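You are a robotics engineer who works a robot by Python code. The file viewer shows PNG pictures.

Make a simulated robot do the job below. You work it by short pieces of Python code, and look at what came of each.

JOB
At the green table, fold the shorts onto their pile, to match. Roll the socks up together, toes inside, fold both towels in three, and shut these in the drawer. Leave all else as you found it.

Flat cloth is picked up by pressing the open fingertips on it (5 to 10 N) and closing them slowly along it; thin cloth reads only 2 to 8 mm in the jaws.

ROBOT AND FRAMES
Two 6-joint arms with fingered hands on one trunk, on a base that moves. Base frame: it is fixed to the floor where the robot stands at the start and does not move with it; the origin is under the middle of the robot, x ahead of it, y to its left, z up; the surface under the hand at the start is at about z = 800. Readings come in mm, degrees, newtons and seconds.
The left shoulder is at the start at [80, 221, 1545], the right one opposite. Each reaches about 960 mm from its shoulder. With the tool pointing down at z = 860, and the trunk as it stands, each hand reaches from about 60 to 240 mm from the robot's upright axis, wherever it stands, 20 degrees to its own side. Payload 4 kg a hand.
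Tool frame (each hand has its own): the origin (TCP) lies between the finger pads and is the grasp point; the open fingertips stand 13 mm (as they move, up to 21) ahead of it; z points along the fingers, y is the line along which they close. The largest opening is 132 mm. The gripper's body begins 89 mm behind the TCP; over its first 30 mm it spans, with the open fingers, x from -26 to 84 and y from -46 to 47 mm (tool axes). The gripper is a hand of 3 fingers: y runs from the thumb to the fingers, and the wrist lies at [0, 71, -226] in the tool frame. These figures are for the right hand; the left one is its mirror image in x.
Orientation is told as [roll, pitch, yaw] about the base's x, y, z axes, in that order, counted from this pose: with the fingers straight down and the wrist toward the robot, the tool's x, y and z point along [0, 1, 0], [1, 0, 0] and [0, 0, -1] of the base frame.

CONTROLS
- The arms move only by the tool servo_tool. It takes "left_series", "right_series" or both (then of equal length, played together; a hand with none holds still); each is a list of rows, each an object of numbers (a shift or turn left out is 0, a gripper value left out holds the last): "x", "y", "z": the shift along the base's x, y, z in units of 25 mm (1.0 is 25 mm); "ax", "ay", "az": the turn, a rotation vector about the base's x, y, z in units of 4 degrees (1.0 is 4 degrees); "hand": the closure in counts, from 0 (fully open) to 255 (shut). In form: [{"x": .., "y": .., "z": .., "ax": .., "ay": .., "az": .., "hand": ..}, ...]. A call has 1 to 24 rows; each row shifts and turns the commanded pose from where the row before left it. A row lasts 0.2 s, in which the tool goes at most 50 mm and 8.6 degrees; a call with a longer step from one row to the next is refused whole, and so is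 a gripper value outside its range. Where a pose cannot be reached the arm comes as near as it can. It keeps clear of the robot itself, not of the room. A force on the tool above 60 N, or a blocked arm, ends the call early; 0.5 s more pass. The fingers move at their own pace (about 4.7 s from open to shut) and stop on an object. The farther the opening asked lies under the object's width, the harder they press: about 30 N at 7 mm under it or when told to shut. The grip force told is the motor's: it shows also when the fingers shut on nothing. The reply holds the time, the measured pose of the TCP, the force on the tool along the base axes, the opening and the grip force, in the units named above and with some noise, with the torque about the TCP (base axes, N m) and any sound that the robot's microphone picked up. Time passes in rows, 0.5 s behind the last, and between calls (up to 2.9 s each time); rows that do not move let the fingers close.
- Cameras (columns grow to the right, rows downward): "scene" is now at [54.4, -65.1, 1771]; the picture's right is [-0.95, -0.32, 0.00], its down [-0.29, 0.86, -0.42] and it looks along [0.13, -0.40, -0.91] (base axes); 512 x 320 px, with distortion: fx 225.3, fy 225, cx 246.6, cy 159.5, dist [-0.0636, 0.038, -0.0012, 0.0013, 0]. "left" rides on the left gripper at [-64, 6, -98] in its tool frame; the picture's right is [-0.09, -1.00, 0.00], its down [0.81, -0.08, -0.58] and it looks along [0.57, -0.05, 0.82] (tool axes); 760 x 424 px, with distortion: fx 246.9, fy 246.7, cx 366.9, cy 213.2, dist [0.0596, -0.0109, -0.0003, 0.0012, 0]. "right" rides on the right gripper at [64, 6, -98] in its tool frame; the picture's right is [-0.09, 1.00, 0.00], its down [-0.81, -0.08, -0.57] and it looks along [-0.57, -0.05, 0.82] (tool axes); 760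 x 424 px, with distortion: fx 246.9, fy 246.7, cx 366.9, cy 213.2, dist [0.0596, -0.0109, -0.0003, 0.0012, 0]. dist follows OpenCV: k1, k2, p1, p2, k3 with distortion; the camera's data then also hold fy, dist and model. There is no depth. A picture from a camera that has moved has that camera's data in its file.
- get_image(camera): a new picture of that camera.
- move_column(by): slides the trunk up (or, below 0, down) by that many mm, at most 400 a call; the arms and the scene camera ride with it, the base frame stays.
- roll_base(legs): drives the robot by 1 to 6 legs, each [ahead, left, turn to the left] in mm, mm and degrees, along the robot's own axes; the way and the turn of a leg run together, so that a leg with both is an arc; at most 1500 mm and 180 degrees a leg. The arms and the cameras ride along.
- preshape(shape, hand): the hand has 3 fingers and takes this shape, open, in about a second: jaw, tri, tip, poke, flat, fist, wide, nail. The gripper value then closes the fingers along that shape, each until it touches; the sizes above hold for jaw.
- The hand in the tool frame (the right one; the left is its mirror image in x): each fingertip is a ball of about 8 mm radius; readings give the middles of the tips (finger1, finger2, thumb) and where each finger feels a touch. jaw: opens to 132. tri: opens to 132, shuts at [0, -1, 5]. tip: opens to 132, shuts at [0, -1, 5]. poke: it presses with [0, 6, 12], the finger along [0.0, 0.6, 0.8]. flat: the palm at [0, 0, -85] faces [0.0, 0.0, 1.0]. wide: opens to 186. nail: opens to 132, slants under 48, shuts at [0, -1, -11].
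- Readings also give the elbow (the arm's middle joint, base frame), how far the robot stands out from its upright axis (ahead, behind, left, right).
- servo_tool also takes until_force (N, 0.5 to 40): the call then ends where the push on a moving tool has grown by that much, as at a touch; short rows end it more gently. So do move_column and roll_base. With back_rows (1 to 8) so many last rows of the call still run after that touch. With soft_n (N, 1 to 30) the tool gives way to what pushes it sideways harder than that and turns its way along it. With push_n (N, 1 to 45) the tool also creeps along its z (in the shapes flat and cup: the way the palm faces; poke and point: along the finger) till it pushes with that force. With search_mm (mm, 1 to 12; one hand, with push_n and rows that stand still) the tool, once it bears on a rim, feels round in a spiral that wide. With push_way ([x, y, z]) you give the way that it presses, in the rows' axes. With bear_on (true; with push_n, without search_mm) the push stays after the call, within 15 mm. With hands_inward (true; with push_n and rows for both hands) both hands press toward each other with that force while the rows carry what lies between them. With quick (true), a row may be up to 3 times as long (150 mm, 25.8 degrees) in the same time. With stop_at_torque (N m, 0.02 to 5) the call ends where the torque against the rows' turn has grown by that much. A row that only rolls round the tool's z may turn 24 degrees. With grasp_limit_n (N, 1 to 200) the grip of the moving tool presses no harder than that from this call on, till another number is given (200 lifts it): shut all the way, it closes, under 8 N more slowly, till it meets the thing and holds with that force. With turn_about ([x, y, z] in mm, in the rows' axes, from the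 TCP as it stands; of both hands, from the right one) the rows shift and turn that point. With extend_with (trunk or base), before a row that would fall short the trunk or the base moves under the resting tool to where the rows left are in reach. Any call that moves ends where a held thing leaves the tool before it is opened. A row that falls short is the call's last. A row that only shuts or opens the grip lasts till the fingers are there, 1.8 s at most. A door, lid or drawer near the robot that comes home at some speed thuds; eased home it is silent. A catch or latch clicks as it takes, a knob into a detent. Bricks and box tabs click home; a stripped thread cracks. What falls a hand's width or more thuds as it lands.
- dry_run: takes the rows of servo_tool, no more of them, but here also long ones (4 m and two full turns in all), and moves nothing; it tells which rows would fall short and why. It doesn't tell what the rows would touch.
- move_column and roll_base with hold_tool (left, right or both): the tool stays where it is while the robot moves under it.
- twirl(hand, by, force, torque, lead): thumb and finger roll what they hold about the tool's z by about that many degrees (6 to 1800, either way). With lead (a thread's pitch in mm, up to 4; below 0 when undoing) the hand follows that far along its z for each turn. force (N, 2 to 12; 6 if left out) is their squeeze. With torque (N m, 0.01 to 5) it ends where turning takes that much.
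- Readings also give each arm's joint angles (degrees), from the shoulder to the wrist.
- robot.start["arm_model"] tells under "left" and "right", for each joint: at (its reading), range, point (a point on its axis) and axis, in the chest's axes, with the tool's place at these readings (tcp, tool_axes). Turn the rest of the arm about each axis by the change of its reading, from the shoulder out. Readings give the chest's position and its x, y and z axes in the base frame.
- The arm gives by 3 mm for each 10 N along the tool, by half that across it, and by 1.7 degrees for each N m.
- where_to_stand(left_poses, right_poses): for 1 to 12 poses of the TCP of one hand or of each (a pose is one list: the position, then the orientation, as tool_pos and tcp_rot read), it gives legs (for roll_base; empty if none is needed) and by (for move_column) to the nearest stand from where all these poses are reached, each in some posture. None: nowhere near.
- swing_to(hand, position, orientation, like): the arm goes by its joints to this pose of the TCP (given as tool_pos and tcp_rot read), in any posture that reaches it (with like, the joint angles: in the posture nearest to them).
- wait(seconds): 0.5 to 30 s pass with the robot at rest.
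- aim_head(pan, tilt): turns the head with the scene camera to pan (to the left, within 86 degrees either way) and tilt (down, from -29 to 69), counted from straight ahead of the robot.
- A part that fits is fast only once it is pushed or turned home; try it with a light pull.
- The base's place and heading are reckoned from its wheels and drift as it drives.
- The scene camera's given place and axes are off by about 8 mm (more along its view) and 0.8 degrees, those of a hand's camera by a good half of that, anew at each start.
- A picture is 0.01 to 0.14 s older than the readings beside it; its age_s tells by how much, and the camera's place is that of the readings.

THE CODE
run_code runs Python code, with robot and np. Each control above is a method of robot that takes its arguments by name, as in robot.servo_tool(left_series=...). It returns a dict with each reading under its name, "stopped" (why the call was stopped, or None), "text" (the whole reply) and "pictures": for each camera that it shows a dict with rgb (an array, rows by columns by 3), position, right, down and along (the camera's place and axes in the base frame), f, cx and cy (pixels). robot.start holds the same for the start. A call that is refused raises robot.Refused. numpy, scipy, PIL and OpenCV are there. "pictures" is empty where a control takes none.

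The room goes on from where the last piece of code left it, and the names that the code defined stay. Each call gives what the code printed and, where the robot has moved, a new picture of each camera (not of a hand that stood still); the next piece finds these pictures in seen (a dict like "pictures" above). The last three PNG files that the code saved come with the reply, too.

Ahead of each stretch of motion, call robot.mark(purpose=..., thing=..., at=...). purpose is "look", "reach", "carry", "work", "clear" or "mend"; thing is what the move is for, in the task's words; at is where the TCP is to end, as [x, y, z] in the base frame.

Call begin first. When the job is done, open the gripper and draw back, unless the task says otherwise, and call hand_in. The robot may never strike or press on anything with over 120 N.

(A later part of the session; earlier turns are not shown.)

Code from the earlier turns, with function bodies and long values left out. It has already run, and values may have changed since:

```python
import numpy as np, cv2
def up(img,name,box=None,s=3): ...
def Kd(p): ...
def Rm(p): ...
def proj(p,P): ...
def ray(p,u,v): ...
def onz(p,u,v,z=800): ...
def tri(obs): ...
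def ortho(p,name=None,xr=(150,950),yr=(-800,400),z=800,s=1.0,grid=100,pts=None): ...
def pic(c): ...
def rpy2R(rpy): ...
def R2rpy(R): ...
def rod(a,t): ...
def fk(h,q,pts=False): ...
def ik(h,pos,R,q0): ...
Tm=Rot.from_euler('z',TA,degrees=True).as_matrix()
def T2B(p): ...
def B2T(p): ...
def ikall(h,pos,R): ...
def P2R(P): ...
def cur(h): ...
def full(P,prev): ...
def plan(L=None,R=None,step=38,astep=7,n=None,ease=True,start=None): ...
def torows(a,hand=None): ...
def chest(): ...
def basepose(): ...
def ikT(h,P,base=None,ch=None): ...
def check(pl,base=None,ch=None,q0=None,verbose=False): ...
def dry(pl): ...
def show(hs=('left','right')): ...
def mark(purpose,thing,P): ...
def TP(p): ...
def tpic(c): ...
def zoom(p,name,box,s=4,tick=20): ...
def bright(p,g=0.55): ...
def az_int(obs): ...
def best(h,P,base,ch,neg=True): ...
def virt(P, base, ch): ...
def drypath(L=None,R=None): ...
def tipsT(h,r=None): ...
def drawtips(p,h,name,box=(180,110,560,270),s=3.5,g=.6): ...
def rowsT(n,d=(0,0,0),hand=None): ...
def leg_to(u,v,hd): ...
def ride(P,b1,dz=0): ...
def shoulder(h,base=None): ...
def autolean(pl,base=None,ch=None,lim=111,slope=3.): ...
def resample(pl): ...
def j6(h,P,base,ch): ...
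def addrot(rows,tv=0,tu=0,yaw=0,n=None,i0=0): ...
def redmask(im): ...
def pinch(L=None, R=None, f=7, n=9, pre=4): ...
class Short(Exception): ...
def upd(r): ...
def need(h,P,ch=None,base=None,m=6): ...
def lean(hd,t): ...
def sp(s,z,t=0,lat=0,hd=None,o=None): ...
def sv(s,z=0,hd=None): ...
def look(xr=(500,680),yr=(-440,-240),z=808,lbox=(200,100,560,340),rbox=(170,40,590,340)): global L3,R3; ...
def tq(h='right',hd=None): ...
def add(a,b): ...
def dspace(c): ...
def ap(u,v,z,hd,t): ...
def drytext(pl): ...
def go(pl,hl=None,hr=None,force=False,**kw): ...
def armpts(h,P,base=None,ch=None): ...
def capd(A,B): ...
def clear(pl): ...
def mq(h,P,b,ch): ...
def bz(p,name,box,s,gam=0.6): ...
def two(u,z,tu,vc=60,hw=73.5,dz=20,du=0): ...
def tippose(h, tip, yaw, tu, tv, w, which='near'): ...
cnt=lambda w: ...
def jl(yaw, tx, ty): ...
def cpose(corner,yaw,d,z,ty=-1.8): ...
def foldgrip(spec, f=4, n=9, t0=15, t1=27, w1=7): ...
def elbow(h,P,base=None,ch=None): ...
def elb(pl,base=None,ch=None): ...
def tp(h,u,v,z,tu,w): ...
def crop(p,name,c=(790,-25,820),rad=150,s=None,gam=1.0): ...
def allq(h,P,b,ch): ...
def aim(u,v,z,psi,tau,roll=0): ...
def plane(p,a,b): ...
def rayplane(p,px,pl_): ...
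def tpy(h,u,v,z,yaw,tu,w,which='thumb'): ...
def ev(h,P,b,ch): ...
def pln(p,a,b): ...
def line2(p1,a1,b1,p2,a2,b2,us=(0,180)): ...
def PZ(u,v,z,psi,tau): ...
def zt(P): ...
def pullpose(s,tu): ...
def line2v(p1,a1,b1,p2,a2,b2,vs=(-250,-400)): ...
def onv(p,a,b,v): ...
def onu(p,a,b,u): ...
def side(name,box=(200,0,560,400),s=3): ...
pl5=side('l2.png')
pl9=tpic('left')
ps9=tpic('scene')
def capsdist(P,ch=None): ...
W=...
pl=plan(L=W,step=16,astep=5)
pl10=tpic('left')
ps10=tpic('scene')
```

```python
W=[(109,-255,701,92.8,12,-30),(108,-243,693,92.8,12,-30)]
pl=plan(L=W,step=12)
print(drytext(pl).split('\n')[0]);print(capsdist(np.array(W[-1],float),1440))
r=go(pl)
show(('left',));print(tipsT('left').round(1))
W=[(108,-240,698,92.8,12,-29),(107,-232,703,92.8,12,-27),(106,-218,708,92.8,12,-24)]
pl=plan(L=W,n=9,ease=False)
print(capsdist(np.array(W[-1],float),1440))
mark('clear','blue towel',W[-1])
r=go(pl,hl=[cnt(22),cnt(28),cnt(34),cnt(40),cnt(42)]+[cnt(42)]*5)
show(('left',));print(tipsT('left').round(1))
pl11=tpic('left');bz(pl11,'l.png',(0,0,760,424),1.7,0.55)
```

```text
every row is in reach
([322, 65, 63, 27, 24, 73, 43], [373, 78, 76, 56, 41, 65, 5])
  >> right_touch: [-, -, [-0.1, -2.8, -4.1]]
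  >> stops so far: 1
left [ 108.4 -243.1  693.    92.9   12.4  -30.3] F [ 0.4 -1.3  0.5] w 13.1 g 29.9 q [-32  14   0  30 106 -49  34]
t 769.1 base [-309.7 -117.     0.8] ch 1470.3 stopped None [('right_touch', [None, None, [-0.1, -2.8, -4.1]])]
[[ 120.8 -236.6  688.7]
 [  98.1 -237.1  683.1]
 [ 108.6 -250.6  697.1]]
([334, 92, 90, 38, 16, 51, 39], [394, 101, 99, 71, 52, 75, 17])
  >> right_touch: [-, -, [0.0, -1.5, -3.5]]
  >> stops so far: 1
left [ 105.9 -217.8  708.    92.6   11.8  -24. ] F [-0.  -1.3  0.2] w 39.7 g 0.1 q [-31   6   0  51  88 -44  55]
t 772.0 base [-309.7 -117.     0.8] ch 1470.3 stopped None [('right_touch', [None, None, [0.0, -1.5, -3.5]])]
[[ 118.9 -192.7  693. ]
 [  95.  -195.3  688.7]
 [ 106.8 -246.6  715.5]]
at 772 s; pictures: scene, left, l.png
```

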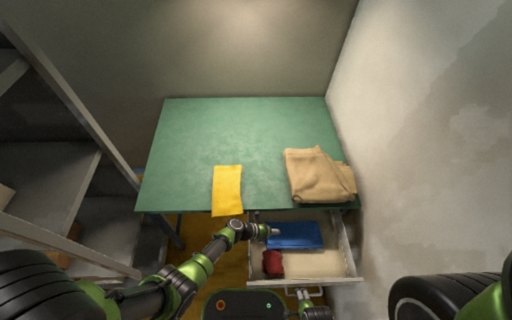

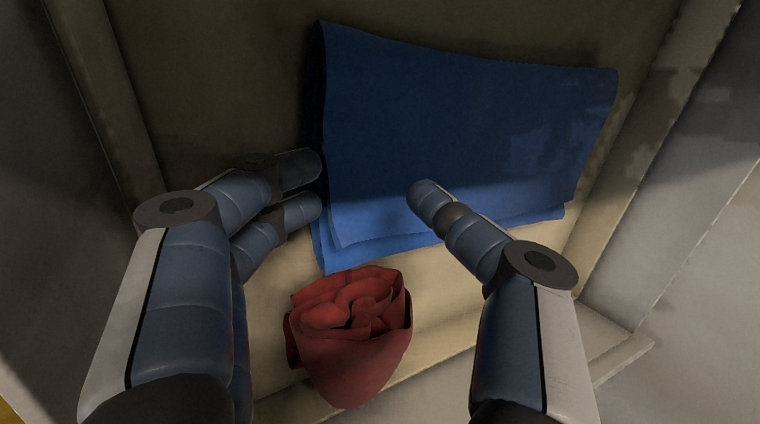

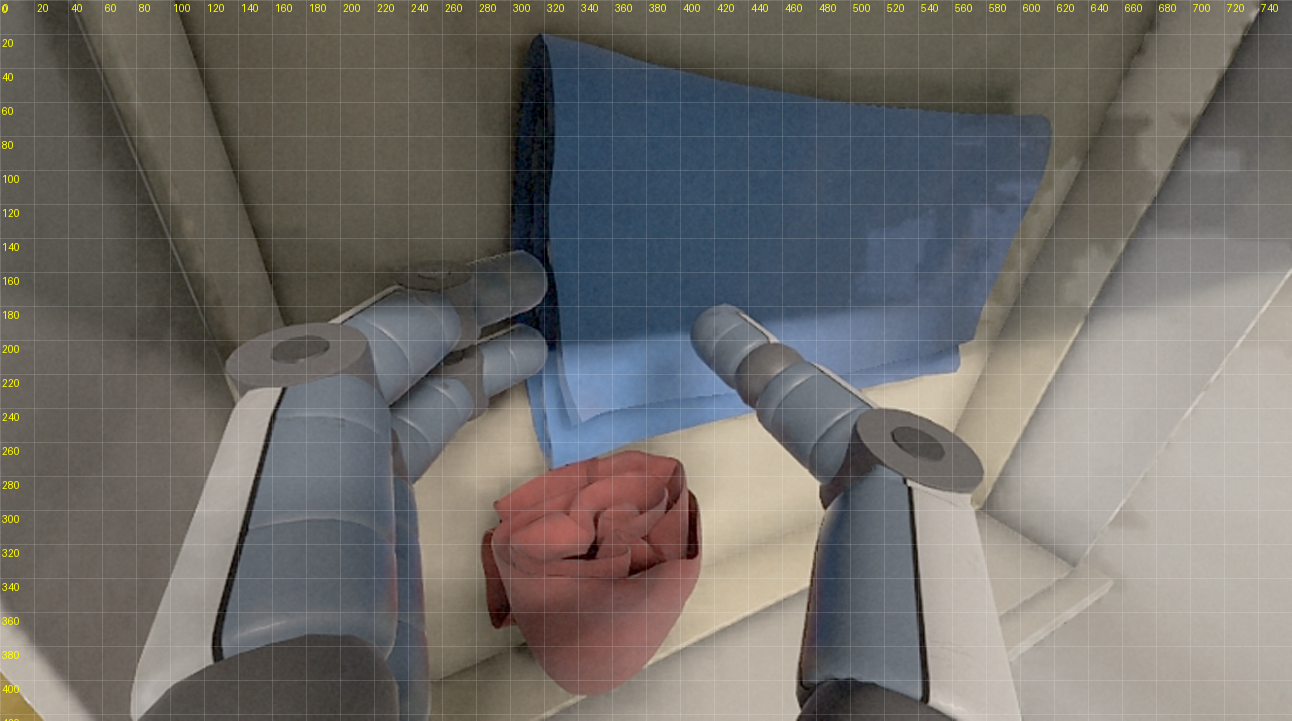

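```python
def PY(tip,yaw,tau,w): return tippose('left',tip,yaw,tau*np.cos(np.radians(yaw)),tau*np.sin(np.radians(yaw)),w,'thumb')
Ppre=PY((108,-33,787),5,55,60);print(Ppre.round(1))
pl=plan(L=[(98,-216,765,92,13,-20),(80,-190,830,72,22,-8),(92,-95,850,30,42,4),Ppre],step=32,astep=7.5)
print(len(pl['left']));print(drytext(pl));check(pl);elb(pl);clear(pl)
for P in pl['left'][::2]:
    a,b=capsdist(P,1450);print(P.round(),min(a),min(b))
```

```text
[126.6 -31.4 820.9   5.   54.8   4.8]
21
every row is in reach
left fingertips at the last pose, as now bent (base frame): [[129.0, -85.0, 841.0], [135.0, -62.0, 841.0], [98.0, -66.0, 793.0]]
left margins [48, 54, 63, 63, 61, 59, 54, 51, 50, 48, 46, 45, 43, 41, 39, 39, 39, 40, 41, 44, 45] end q [-36. -16.   0.  97. -10. -70.  42.]
left elbow v [68, 84, 101, 116, 121, 125, 134, 138, 145, 147, 146, 146]
clearance [188, 192, 198, 197, 195, 201, 200, 213, 228, 243, 250]
[ 106. -218.  708.   93.   12.  -24.] 16 18
[ 101. -217.  744.   92.   12.  -22.] 34 35
[  92. -212.  788.   89.   15.  -17.] 62 65
[  82. -198.  822.   78.   20.  -10.] 75 81
[  80. -180.  835.   67.   25.   -6.] 77 87
[  82. -158.  842.   56.   30.   -2.] 74 84
[  85. -132.  847.   45.   35.    2.] 66 86
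[  90. -105.  850.   34.   40.    4.] 73 82
[ 98. -78. 847.  23.  45.   4.] 78 73
[114. -50. 833.  12.  51.   5.] 80 45
[127. -31. 821.   5.  55.   5.] 81 35
at 772 s; pictures: scene
```

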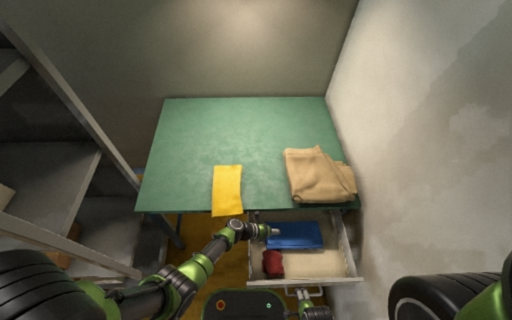

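```python
mark('reach','yellow towel',Ppre)
r=go(pl,hl=[None]*4+[cnt(60)]*20)
show();print(tipsT('left').round(1))
py1=side('l2.png');bz(py1,'l.png',(280,0,480,330),3.8,0.55)
ps11=tpic('scene');ps11['rgb']=np.mean([pic('scene')['rgb'].astype(float) for i in range(6)],0).astype(np.uint8)
ortho(ps11,'o.png',(-130,230),(-580,-80),z=672,s=2.4,grid=20)
```

```text
>> right_touch: [-, -, [0.3, -1.4, -3.9]]
  >> stops so far: 1
left [126.7 -31.2 820.8   4.8  54.8   4.7] F [-1.8  0.9  2.1] w 58.6 g 0.1 q [-36 -16   0  97 -10 -70  42]
right [-129.8 -329.4  693.9    2.6   39.4    1.9] F [ 0.1 -5.1 -7. ] w 2.2 g 30.2 q [ -4 -42   0  91   0 -50   2]
t 777.8 base [-309.7 -117.     0.8] ch 1470.3 stopped None [('right_touch', [None, None, [0.3, -1.4, -3.9]])]
[[153.3 -40.7 849.1]
 [152.7 -16.6 848.7]
 [109.2 -33.1 786.9]]
at 778 s; pictures: scene, left, l2.png, l.png, o.png
```

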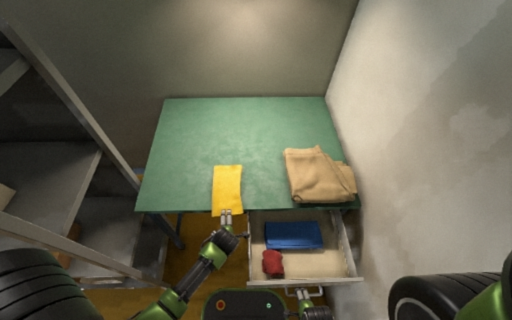

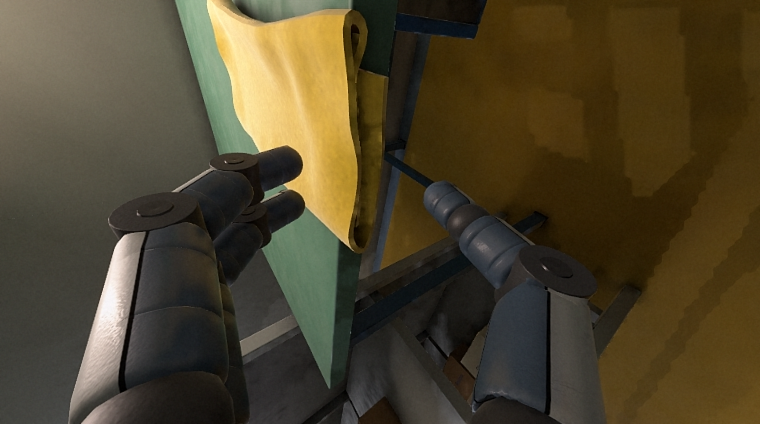

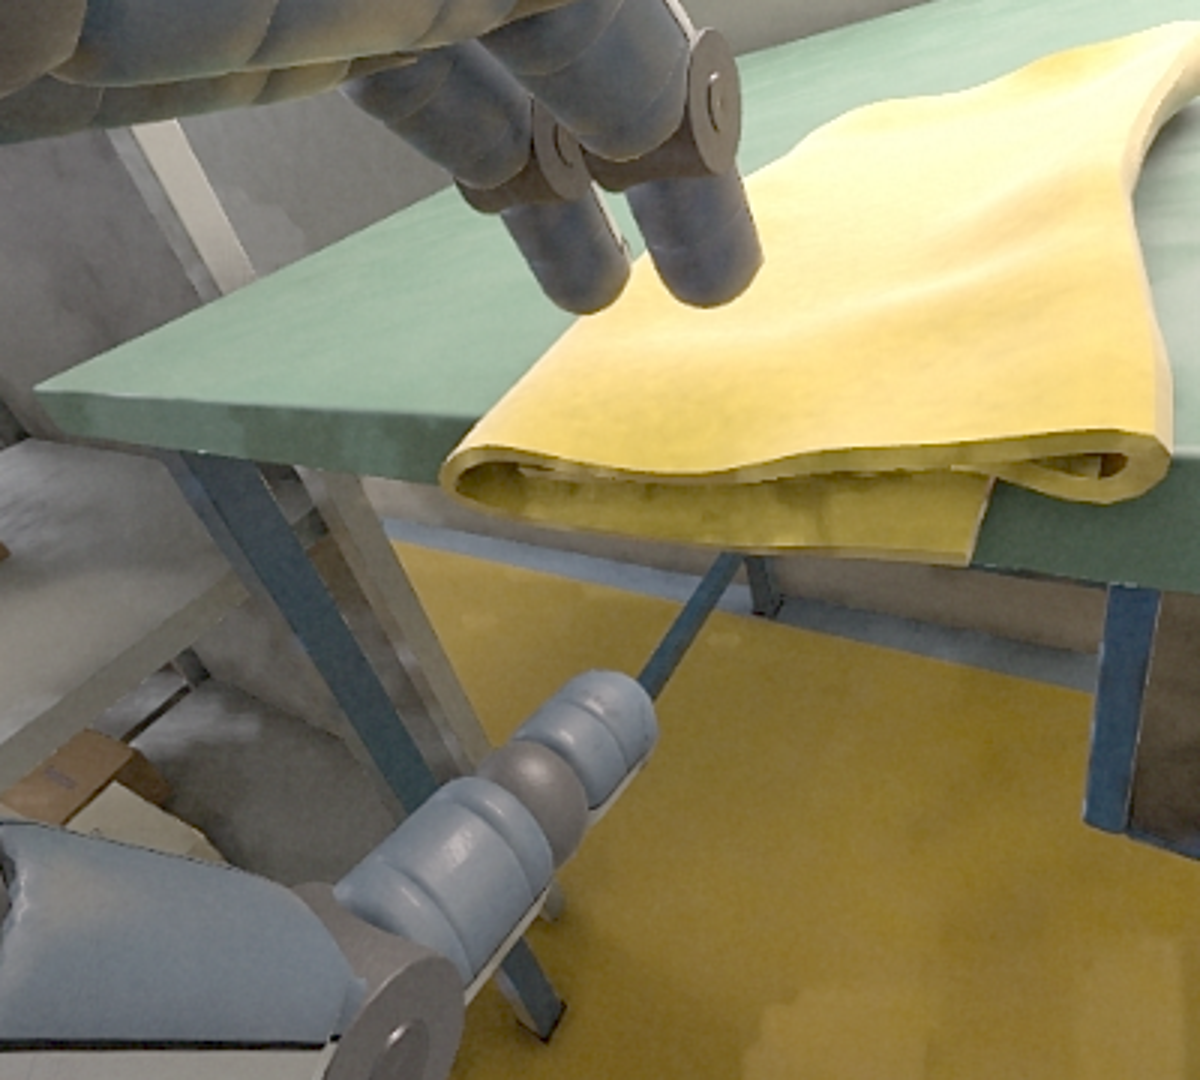

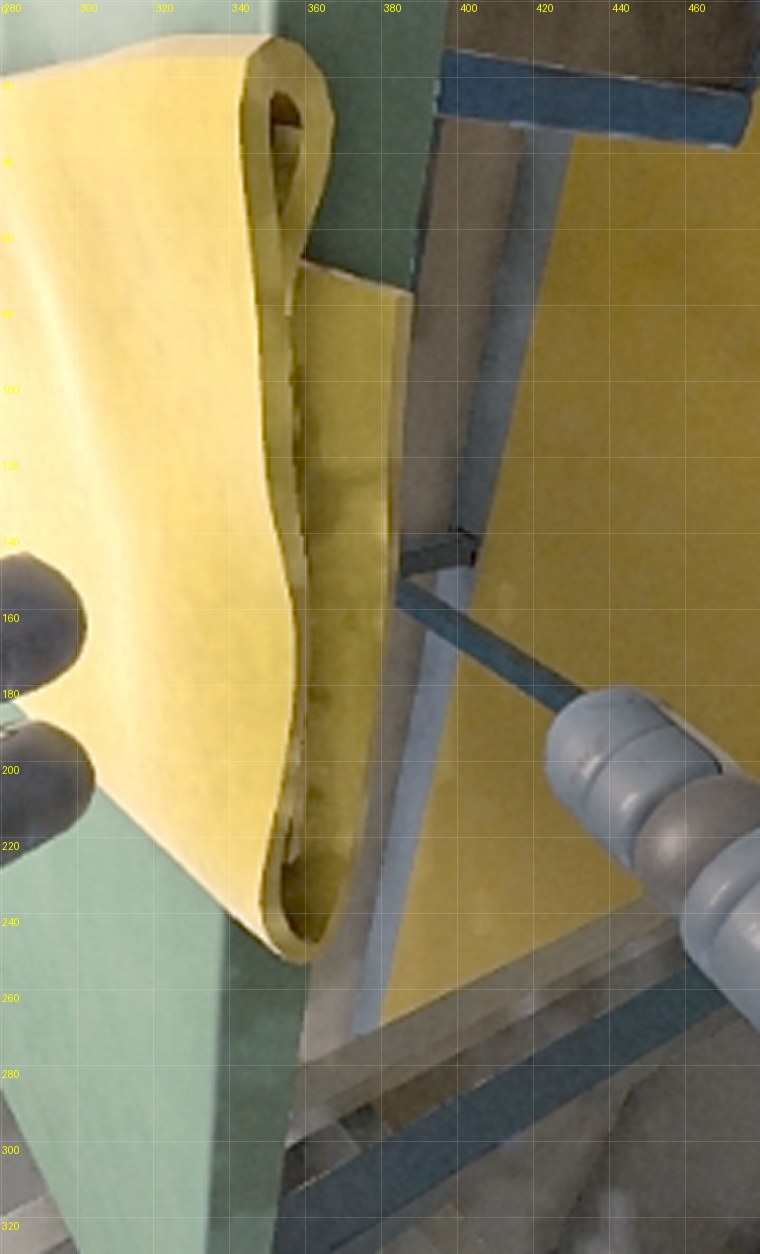

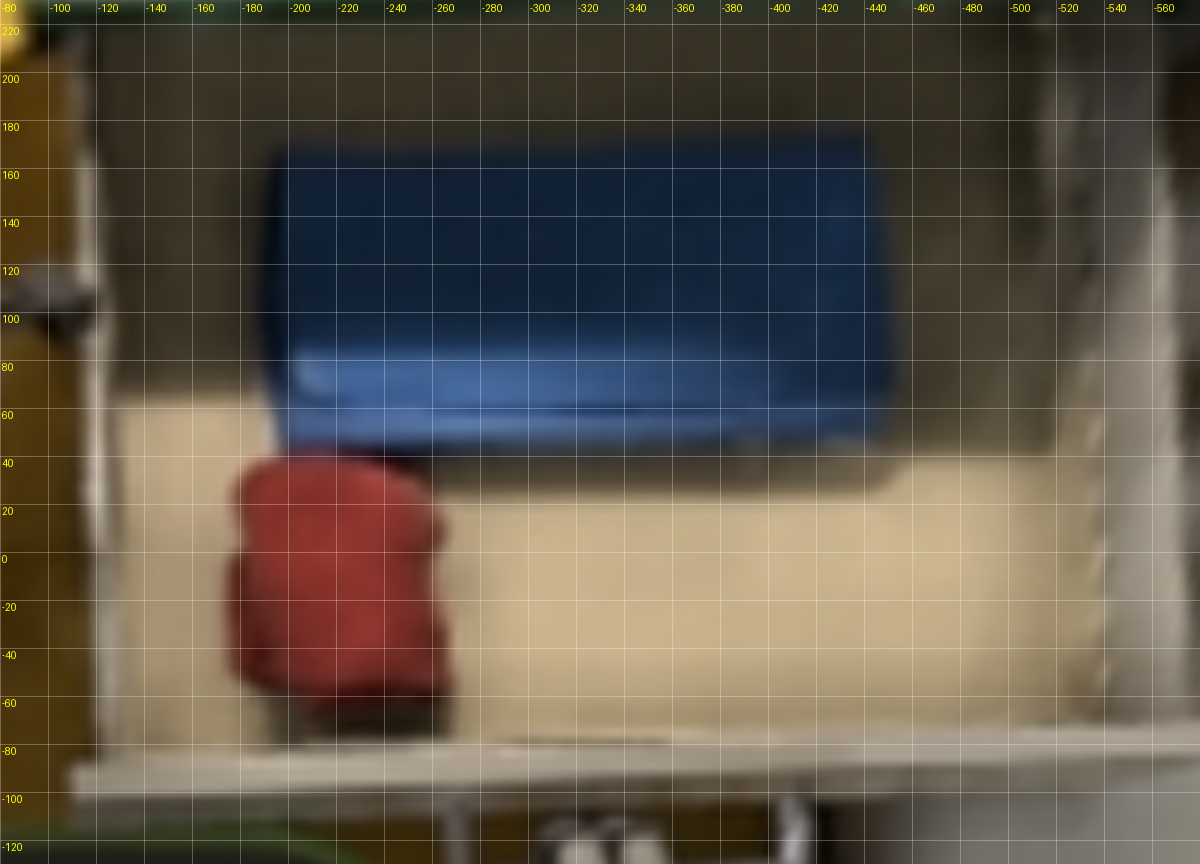

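```python
print('table top edge',[onz(py1,*q,800).round(1) for q in ((352,3),(338.5,245),(334,320))])
print('table bottom edge',[onz(py1,*q,772).round(1) for q in ((397,5),(389,70),(361,260),(353,320))])
print('corner',[onz(py1,388,77,z).round() for z in (772,780,790)])
print('right fold',[onz(py1,352,9,z).round() for z in (805,812)],'left fold',[onz(py1,360,252,z).round() for z in (795,802)])
print('right fold tri',tri([(py1,352,9),(pl5,362,388)]),'corner tri',tri([(py1,388,77),(pl5,380,403)]))
print('mid free edge',[onz(py1,356,226,z).round() for z in (800,805)])
```

```text
table top edge [array([ 186.4, -101. ,  800. ]), array([178.7,  57.4, 800. ]), array([172.7, 176.1, 800. ])]
table bottom edge [array([ 187.4, -103.4,  772. ]), array([184.8, -74.9, 772. ]), array([177.6,  92.1, 772. ]), array([171.4, 201.6, 772. ])]
corner [array([185., -71., 772.]), array([175., -74., 780.]), array([163., -76., 790.])]
right fold [array([178., -99., 805.]), array([167., -99., 812.])] left fold [array([155.,  45., 795.]), array([147.,  33., 802.])]
right fold tri (array([166.15119839, -99.353718  , 808.63881623]), [array([7.7, 1.3]), array([-5.3, -0.6])]) corner tri (array([158.61875658, -77.40123271, 794.31599489]), [array([-0.5, -0. ]), array([0.4, 0.1])])
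mid free edge [array([158.,  18., 800.]), array([152.,  11., 805.])]
at 778 s; pictures: none, as the robot has not moved
```

```python
W=[PY((132,-32,767),5,58,60),PY((156,-30,759),5,61,60),PY((173,-29,765),5,62,60),PY((173.5,-29,783),5,62,60),PY((173,-29,801),5,62,60)]
pl=plan(L=W,step=11)
print(len(pl['left']));check(pl)
print([ (P[:3]+(Tm.T@P2R(P))@np.array([0,-38.5,4.2])).round().tolist() for P in pl['left']])
mark('reach','yellow towel',W[-1]+[-10,0,-19,0,0,0])
r=go(pl)
print(tipsT('left').round(1));show(('left',))
py2=side('l2.png')
```

```text
13
left margins [45, 46, 48, 50, 52, 54, 55, 56, 56, 55, 53, 52, 51] end q [-31. -11.   0.  92. -14. -64.  40.]
[[108.0, -33.0, 787.0], [111.0, -33.0, 783.0], [118.0, -33.0, 776.0], [127.0, -32.0, 770.0], [136.0, -32.0, 765.0], [146.0, -31.0, 761.0], [157.0, -30.0, 759.0], [169.0, -29.0, 762.0], [173.0, -29.0, 767.0], [173.0, -29.0, 778.0], [173.0, -29.0, 788.0], [173.0, -29.0, 797.0], [173.0, -29.0, 801.0]]
  >> left_touch: [-, -, [-0.2, -34.9, 9.7]]
  >> right_touch: [-, -, [0.4, -1.6, -3.8]]
  >> stops so far: 1
[[210.1 -37.2 868. ]
 [209.5 -13.1 867.7]
 [172.3 -28.6 801.2]]
left [187.  -27.6 836.8   5.   61.6   5.1] F [-3.2  0.7  1. ] w 59.5 g 0.1 q [-31 -11   0  93 -14 -64  39]
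t 781.1 base [-309.7 -117.     0.8] ch 1470.3 stopped None [('left_touch', [None, None, [-0.2, -34.9, 9.7]]), ('right_touch', [None, None, [0.4, -1.6, -3.8]])]
at 781 s; pictures: scene, left, l2.png
```

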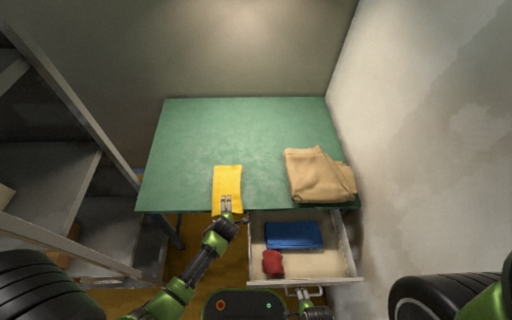

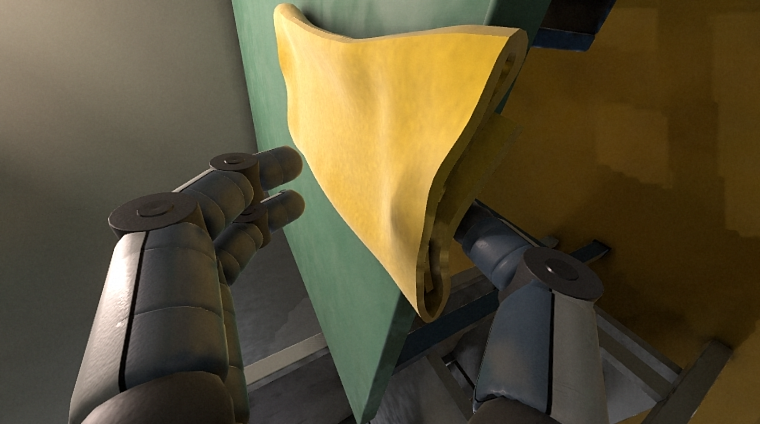

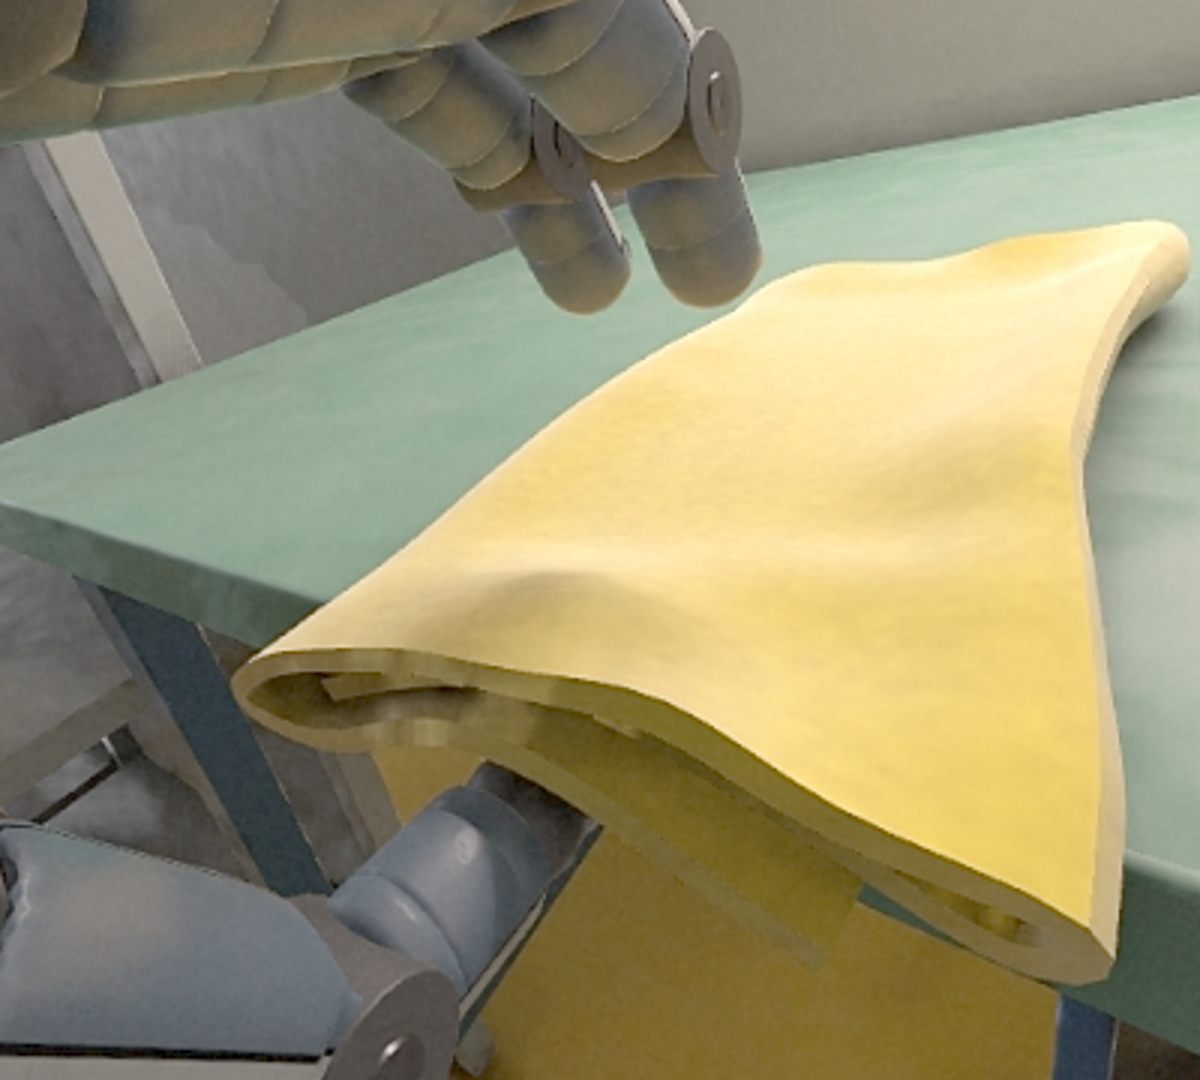

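```python
rows=rowsT(10,(-9.5,-0.8,-18.5),hand=(cnt(60),255))+rowsT(3,hand=255)
r=upd(robot.servo_tool(left_series=rows))
print(tipsT('left').round(1));show(('left',))
py3=side('l2.png')
W=[(174,-29,880,5,62,5),(154,-31,965,5,62,5),(112,-40,1028,8,60,3),(105,-170,1032,35,42,-10),(112,-320,1005,70,20,-26),(116,-410,965,92.8,8,-32)]
pl=plan(L=W,step=24,astep=5)
print(len(pl['left']));print(drytext(pl));check(pl);elb(pl);clear(pl)
```

```text
>> left_mean force: [-1.01, 1.42, 3.06]
  >> right_mean force: [-1.39, -4.71, -6.92]
  >> right_touch: [-, -, [-0.2, -1.5, -3.8]]
  >> stops so far: 1
[[187.6 -40.  828.3]
 [185.3 -15.3 826.3]
 [173.8 -28.3 811.1]]
left [178.5 -28.6 819.    5.   61.8   5.1] F [-1.3  1.2  3.5] w 15.4 g 29.6 q [-32 -12   0  90 -14 -61  41]
t 784.6 base [-309.7 -117.     0.8] ch 1470.3 stopped None [('right_touch', [None, None, [-0.2, -1.5, -3.8]])]
34
every row is in reach
left fingertips at the last pose, as now bent (base frame): [[-1.0, -420.0, 957.0], [-25.0, -416.0, 956.0], [-18.0, -433.0, 970.0]]
left margins [54, 52, 49, 46, 41, 37, 32, 28, 24, 18, 15, 14, 14, 14, 15, 16, 17, 19, 21, 22, 24, 26, 29, 31, 34, 37, 40, 43, 46, 50, 53, 57, 59, 58] end q [-47.  13.   0.  84.  56. -44. 114.]
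left elbow v [125, 132, 139, 144, 153, 165, 157, 145, 125, 112, 100, 87, 78, 69, 55, 40, 24, 19]
clearance [276, 286, 294, 299, 300, 301, 299, 284, 271, 263, 256, 255, 247, 243, 242, 241, 243]
at 785 s; pictures: scene, left, l2.png
```

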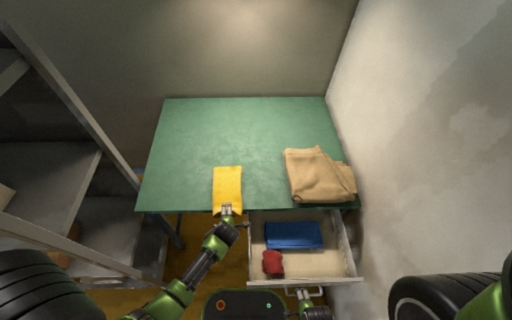

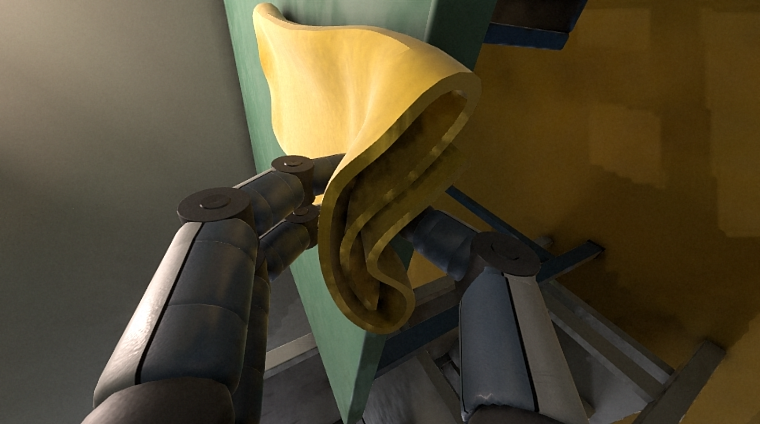

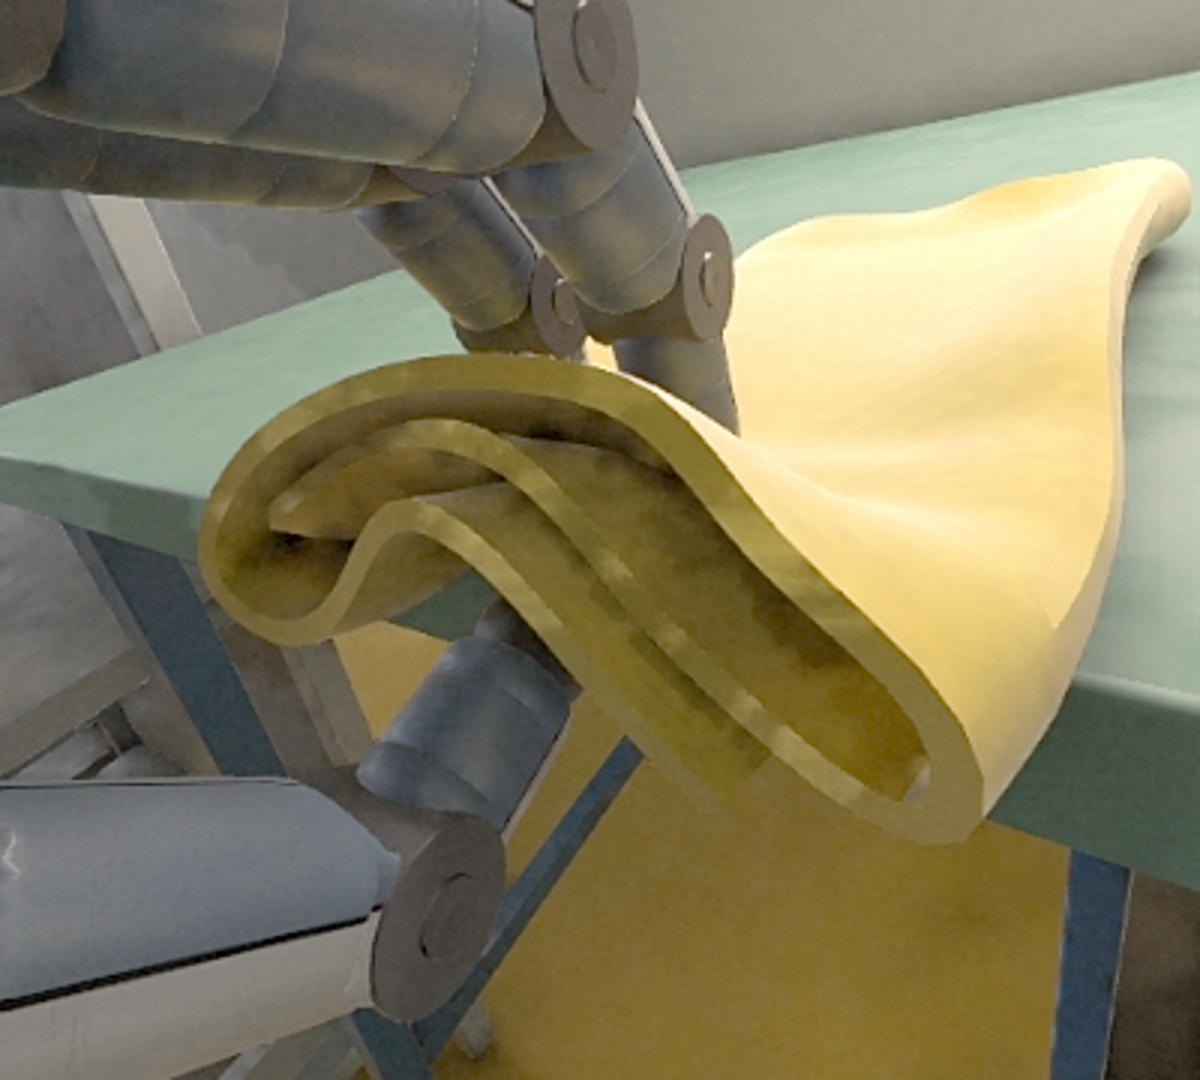

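```python
W=[(174,-29,880,5,62,5),(154,-31,965,5,62,5),(108,-42,1028,8,60,3),(98,-170,1030,35,42,-10),(110,-315,1003,70,20,-26),(116,-410,965,92.8,8,-32)]
pl=plan(L=W,step=22,astep=4.6)
mark('carry','yellow towel',(109,-225,705))
r=go(pl)
show()
py4=tpic('left');ps12=tpic('scene');ps12['rgb']=np.mean([pic('scene')['rgb'].astype(float) for i in range(6)],0).astype(np.uint8)
bz(py4,'l.png',(0,0,760,424),1.7,0.55)
bz(ps12,'s.png',(260,170,380,280),9,0.7)
```

```text
>> right_touch: [-, -, [0.1, -1.9, -4.3]]
  >> stops so far: 1
  >> right_touch: [-, -, [0.2, -2.0, -3.7]]
  >> stops so far: 1
left [ 115.6 -409.9  964.9   92.8    7.9  -32. ] F [-0.2 -1.1  0.4] w 13.4 g 29.6 q [-47  13   0  84  56 -44 114]
right [-129.8 -329.9  693.9    2.6   39.4    1.9] F [-0.6 -2.1 -6.5] w 2.2 g 29.7 q [ -4 -42   0  91   0 -50   2]
t 794.5 base [-309.7 -117.     0.8] ch 1470.3 stopped None [('right_touch', [None, None, [0.2, -2.0, -3.7]])]
at 795 s; pictures: scene, left, l.png, s.png
```

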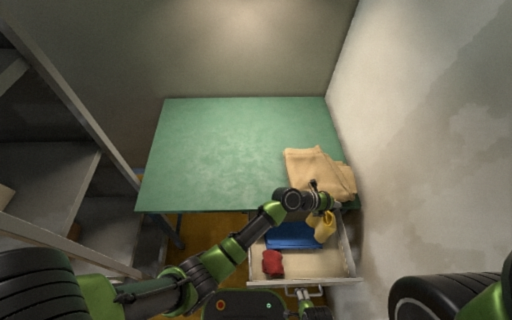

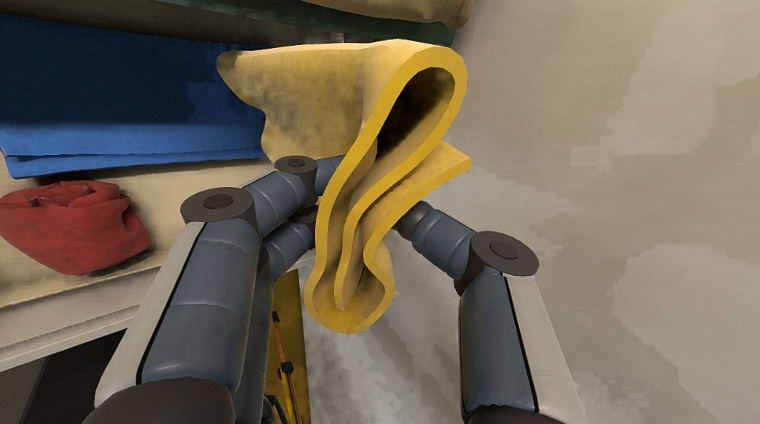

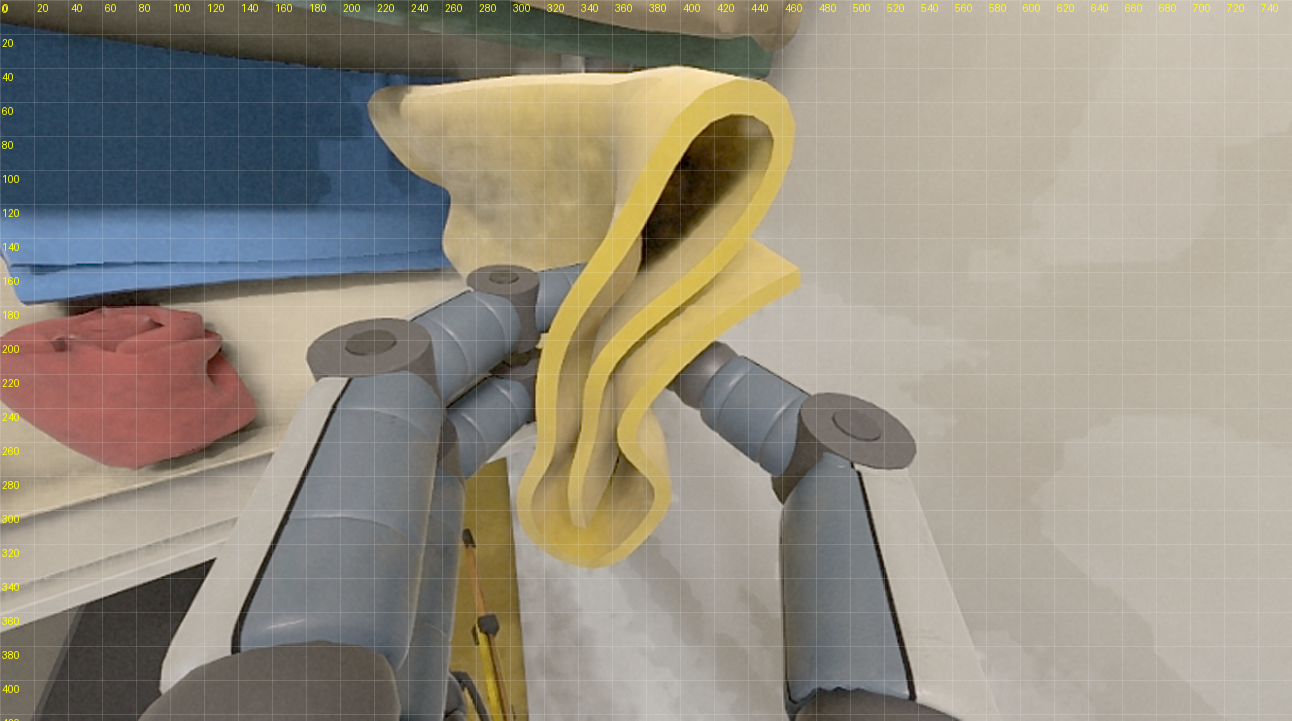

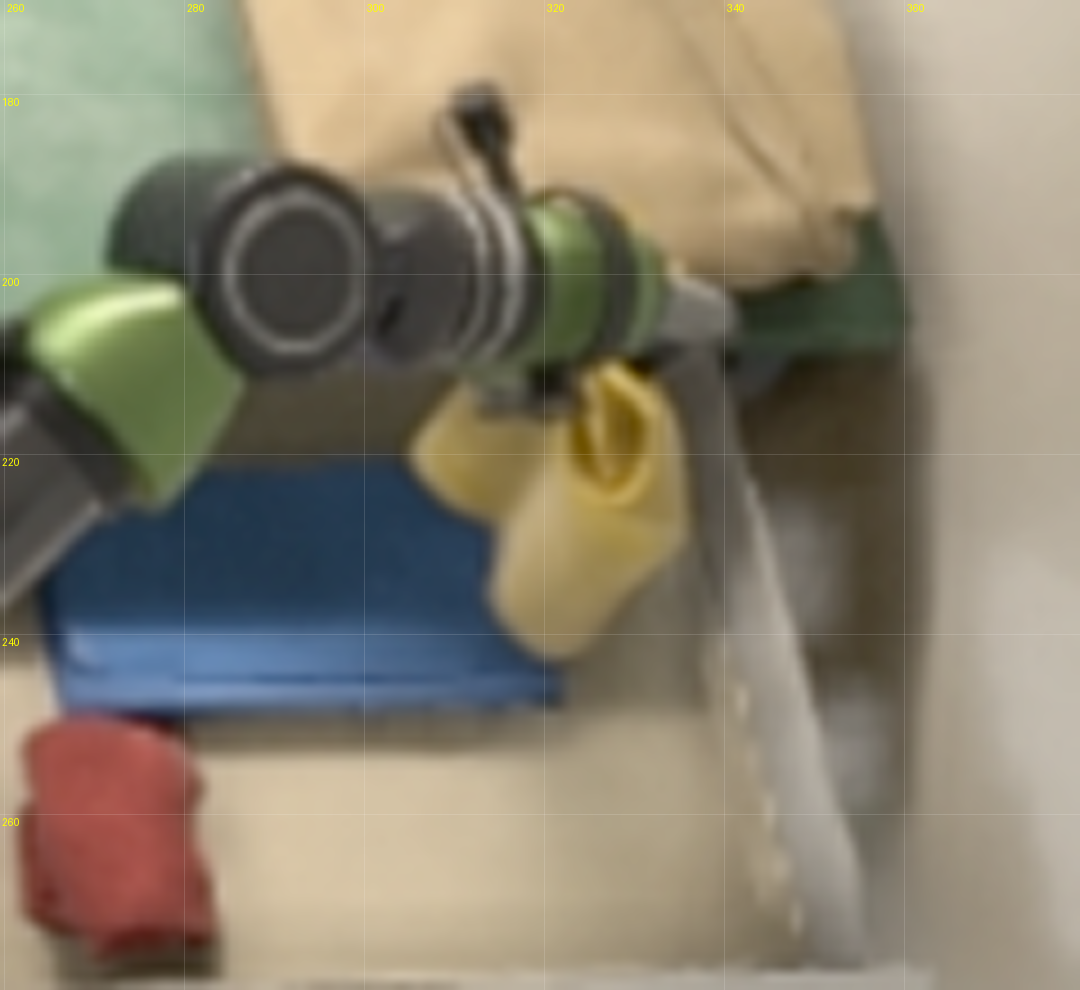

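```python
for z in (730,740):
    print(z,'L',[onz(py4,*q,z).round().tolist()[:2] for q in ((230,51),(216,62),(240,100),(265,112),(261,140),(275,165))])
    print(z,'S',[onz(ps12,*q,z).round().tolist()[:2] for q in ((310,213),(305.3,220),(310,226),(314.5,228),(313.8,236),(321,242.5),(327,238))])
print('blue',[onz(py4,*q,675).round().tolist()[:2] for q in ((14,178),(260,158),(10,14),(230,44))])
print('blue S',[onz(ps12,*q,675).round().tolist()[:2] for q in ((266.5,249),(322,248),(304,220.5),(280,221.5))])
```

```text
730 L [[177.0, -394.0], [166.0, -380.0], [134.0, -397.0], [124.0, -421.0], [92.0, -413.0], [61.0, -427.0]]
730 S [[188.0, -399.0], [155.0, -373.0], [127.0, -390.0], [118.0, -409.0], [83.0, -400.0], [56.0, -427.0], [75.0, -456.0]]
740 L [[176.0, -392.0], [166.0, -379.0], [135.0, -395.0], [125.0, -418.0], [95.0, -411.0], [64.0, -424.0]]
740 S [[184.0, -396.0], [151.0, -370.0], [124.0, -387.0], [115.0, -406.0], [80.0, -398.0], [53.0, -424.0], [72.0, -453.0]]
blue [[45.0, -204.0], [55.0, -421.0], [179.0, -248.0], [185.0, -403.0]]
blue S [[40.0, -198.0], [46.0, -445.0], [172.0, -381.0], [167.0, -267.0]]
at 795 s; pictures: none, as the robot has not moved
```

```python
W=[(116,-466,948,92.8,8,-32),(117,-470,926,92.8,8,-32),(116,-456,903,92.8,8,-32),(114,-412,859,92.8,9,-32),(111,-332,785,92.8,11,-32),(108,-268,733,92.8,12,-31)]
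pl=plan(L=W,step=16,astep=5)
r=go(pl)
show()
py5=tpic('left');ps13=tpic('scene');ps13['rgb']=np.mean([pic('scene')['rgb'].astype(float) for i in range(6)],0).astype(np.uint8)
bz(py5,'l.png',(0,0,760,424),1.7,0.55)
ortho(ps13,'o.png',(-130,230),(-580,-80),z=685,s=2.4,grid=20)
```

```text
>> right_touch: [-, -, [0.4, -0.9, -4.1]]
  >> stops so far: 1
  >> right_touch: [-, -, [0.7, -2.1, -3.4]]
  >> stops so far: 1
left [ 108.  -267.6  733.9   93.1   11.7  -31.1] F [-0.3 -1.5  0.5] w 13.1 g 30.0 q [-34   8   0  48  98 -45  50]
right [-129.7 -329.7  693.9    2.6   39.4    1.9] F [-0.5 -3.4 -6.9] w 2.2 g 30.6 q [ -4 -42   0  91   0 -50   2]
t 802.2 base [-309.7 -117.     0.8] ch 1470.3 stopped None [('right_touch', [None, None, [0.7, -2.1, -3.4]])]
at 802 s; pictures: scene, left, l.png, o.png
```

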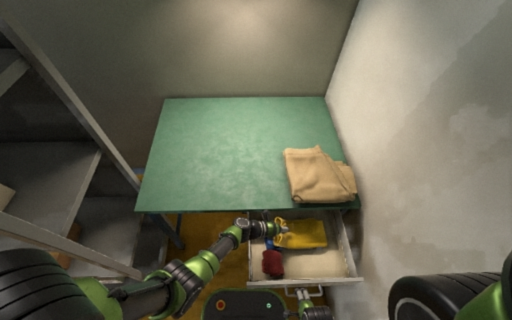

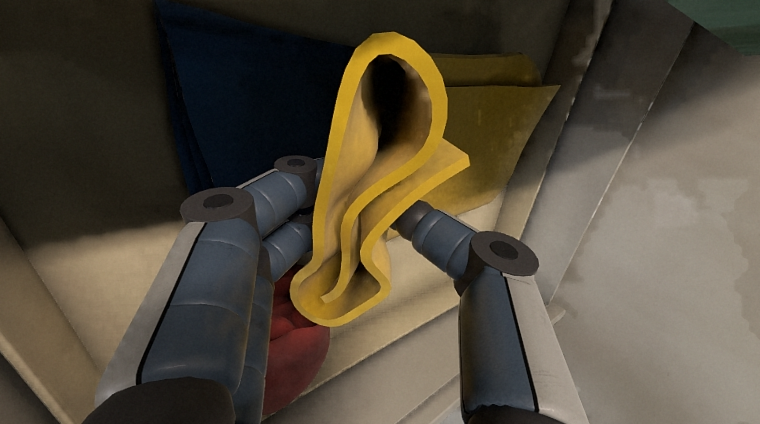

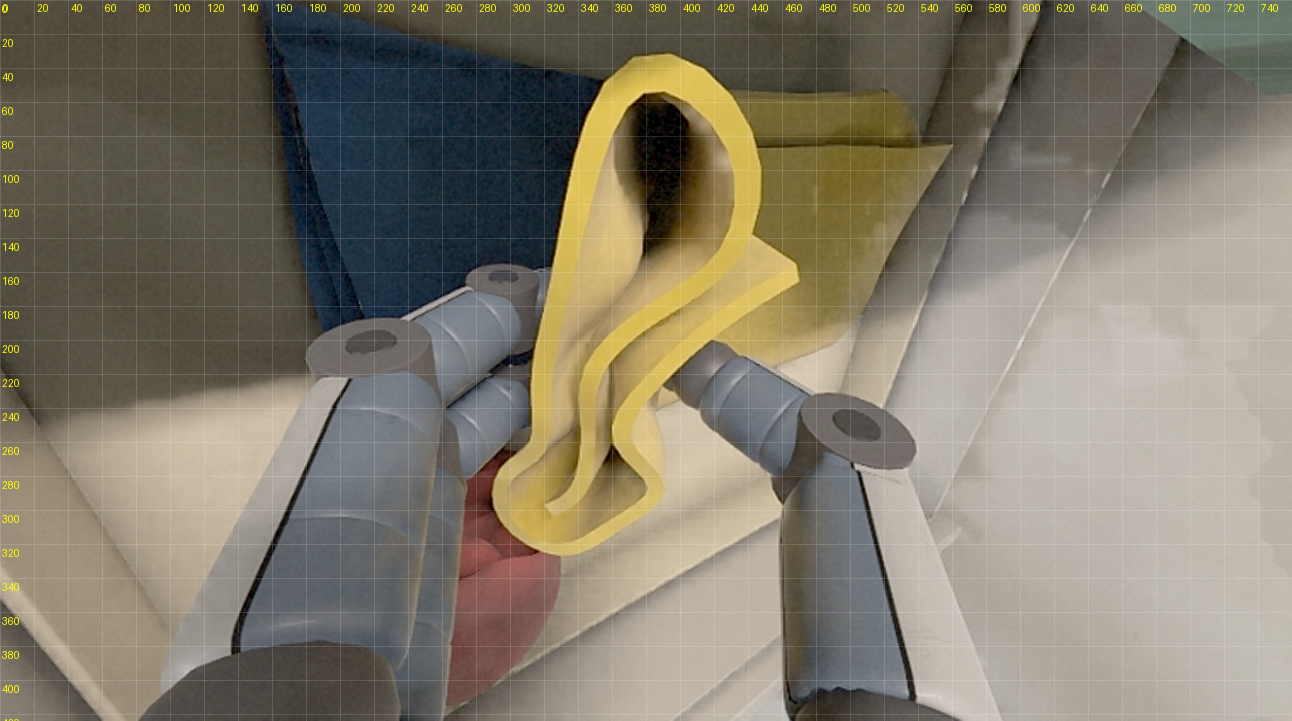

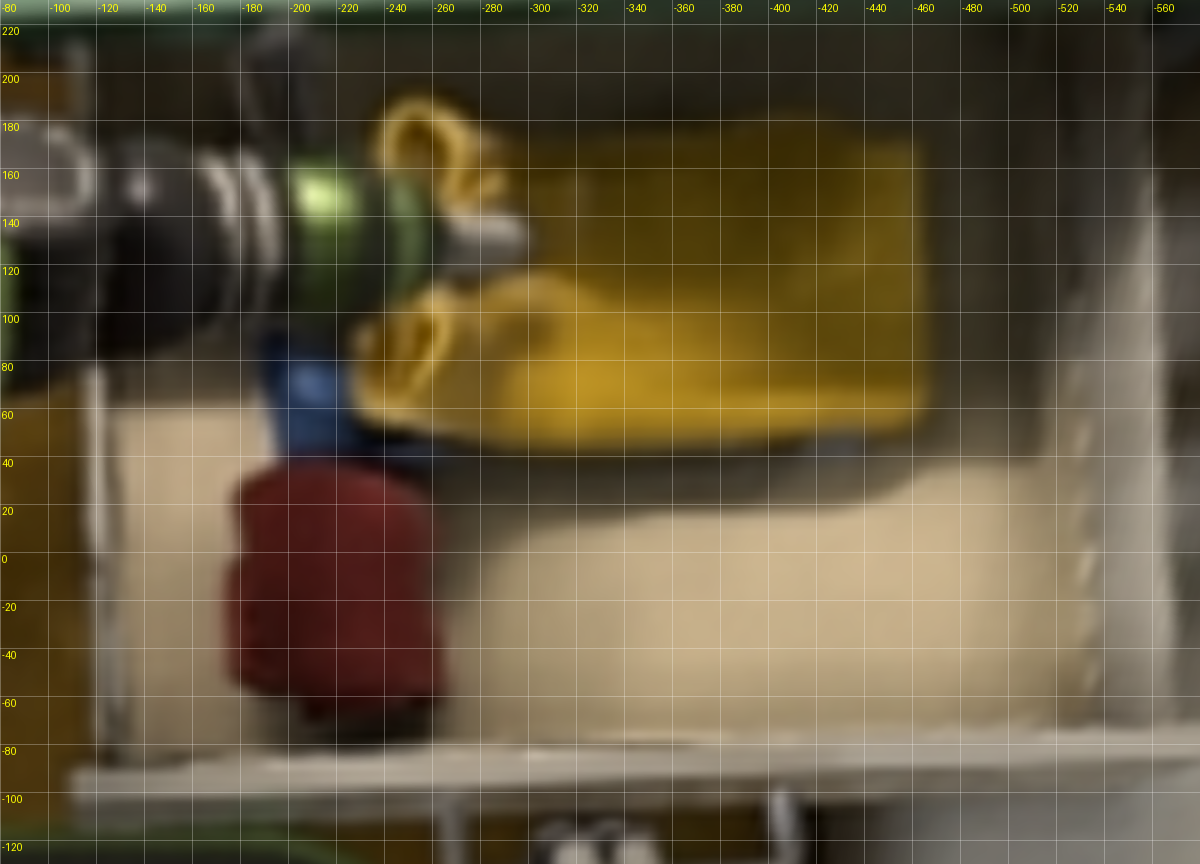

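```python
W=[(107,-248,717,92.8,12,-30),(106,-236,709,92.8,12,-30)]
pl=plan(L=W,step=12)
print(capsdist(np.array(W[-1],float),1450))
r=go(pl)
W=[(106,-233,714,92.8,12,-29),(105,-225,719,92.8,12,-27),(104,-208,724,92.8,12,-24)]
pl=plan(L=W,n=9,ease=False)
print(capsdist(np.array(W[-1],float),1450))
mark('clear','yellow towel',W[-1])
r=go(pl,hl=[cnt(22),cnt(28),cnt(34),cnt(40),cnt(42)]+[cnt(42)]*5)
show(('left',));print(tipsT('left').round(1))
py6=tpic('left');bz(py6,'l.png',(0,0,760,424),1.7,0.55)
ps14=tpic('scene');ps14['rgb']=np.mean([pic('scene')['rgb'].astype(float) for i in range(6)],0).astype(np.uint8)
ortho(ps14,'o.png',(-130,230),(-580,-80),z=685,s=2.4,grid=20)
```

```text
([334, 81, 79, 43, 31, 70, 53], [386, 90, 88, 66, 45, 67, 11])
  >> right_touch: [-, -, [-0.1, -2.1, -4.7]]
  >> stops so far: 1
([348, 115, 113, 51, 11, 36, 48], [408, 111, 109, 74, 45, 65, 18])
  >> right_touch: [-, -, [-0.2, -1.4, -4.1]]
  >> stops so far: 1
left [ 104.  -207.7  724.5   92.8   11.9  -24. ] F [ 0.1 -1.1  0.6] w 40.6 g 0.0 q [-29   2   0  58  83 -46  61]
t 807.7 base [-309.7 -117.     0.8] ch 1470.3 stopped None [('right_touch', [None, None, [-0.2, -1.4, -4.1]])]
[[ 116.3 -183.9  710.1]
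 [  93.5 -184.1  705. ]
 [ 105.1 -236.8  733.2]]
at 808 s; pictures: scene, left, l.png, o.png
```

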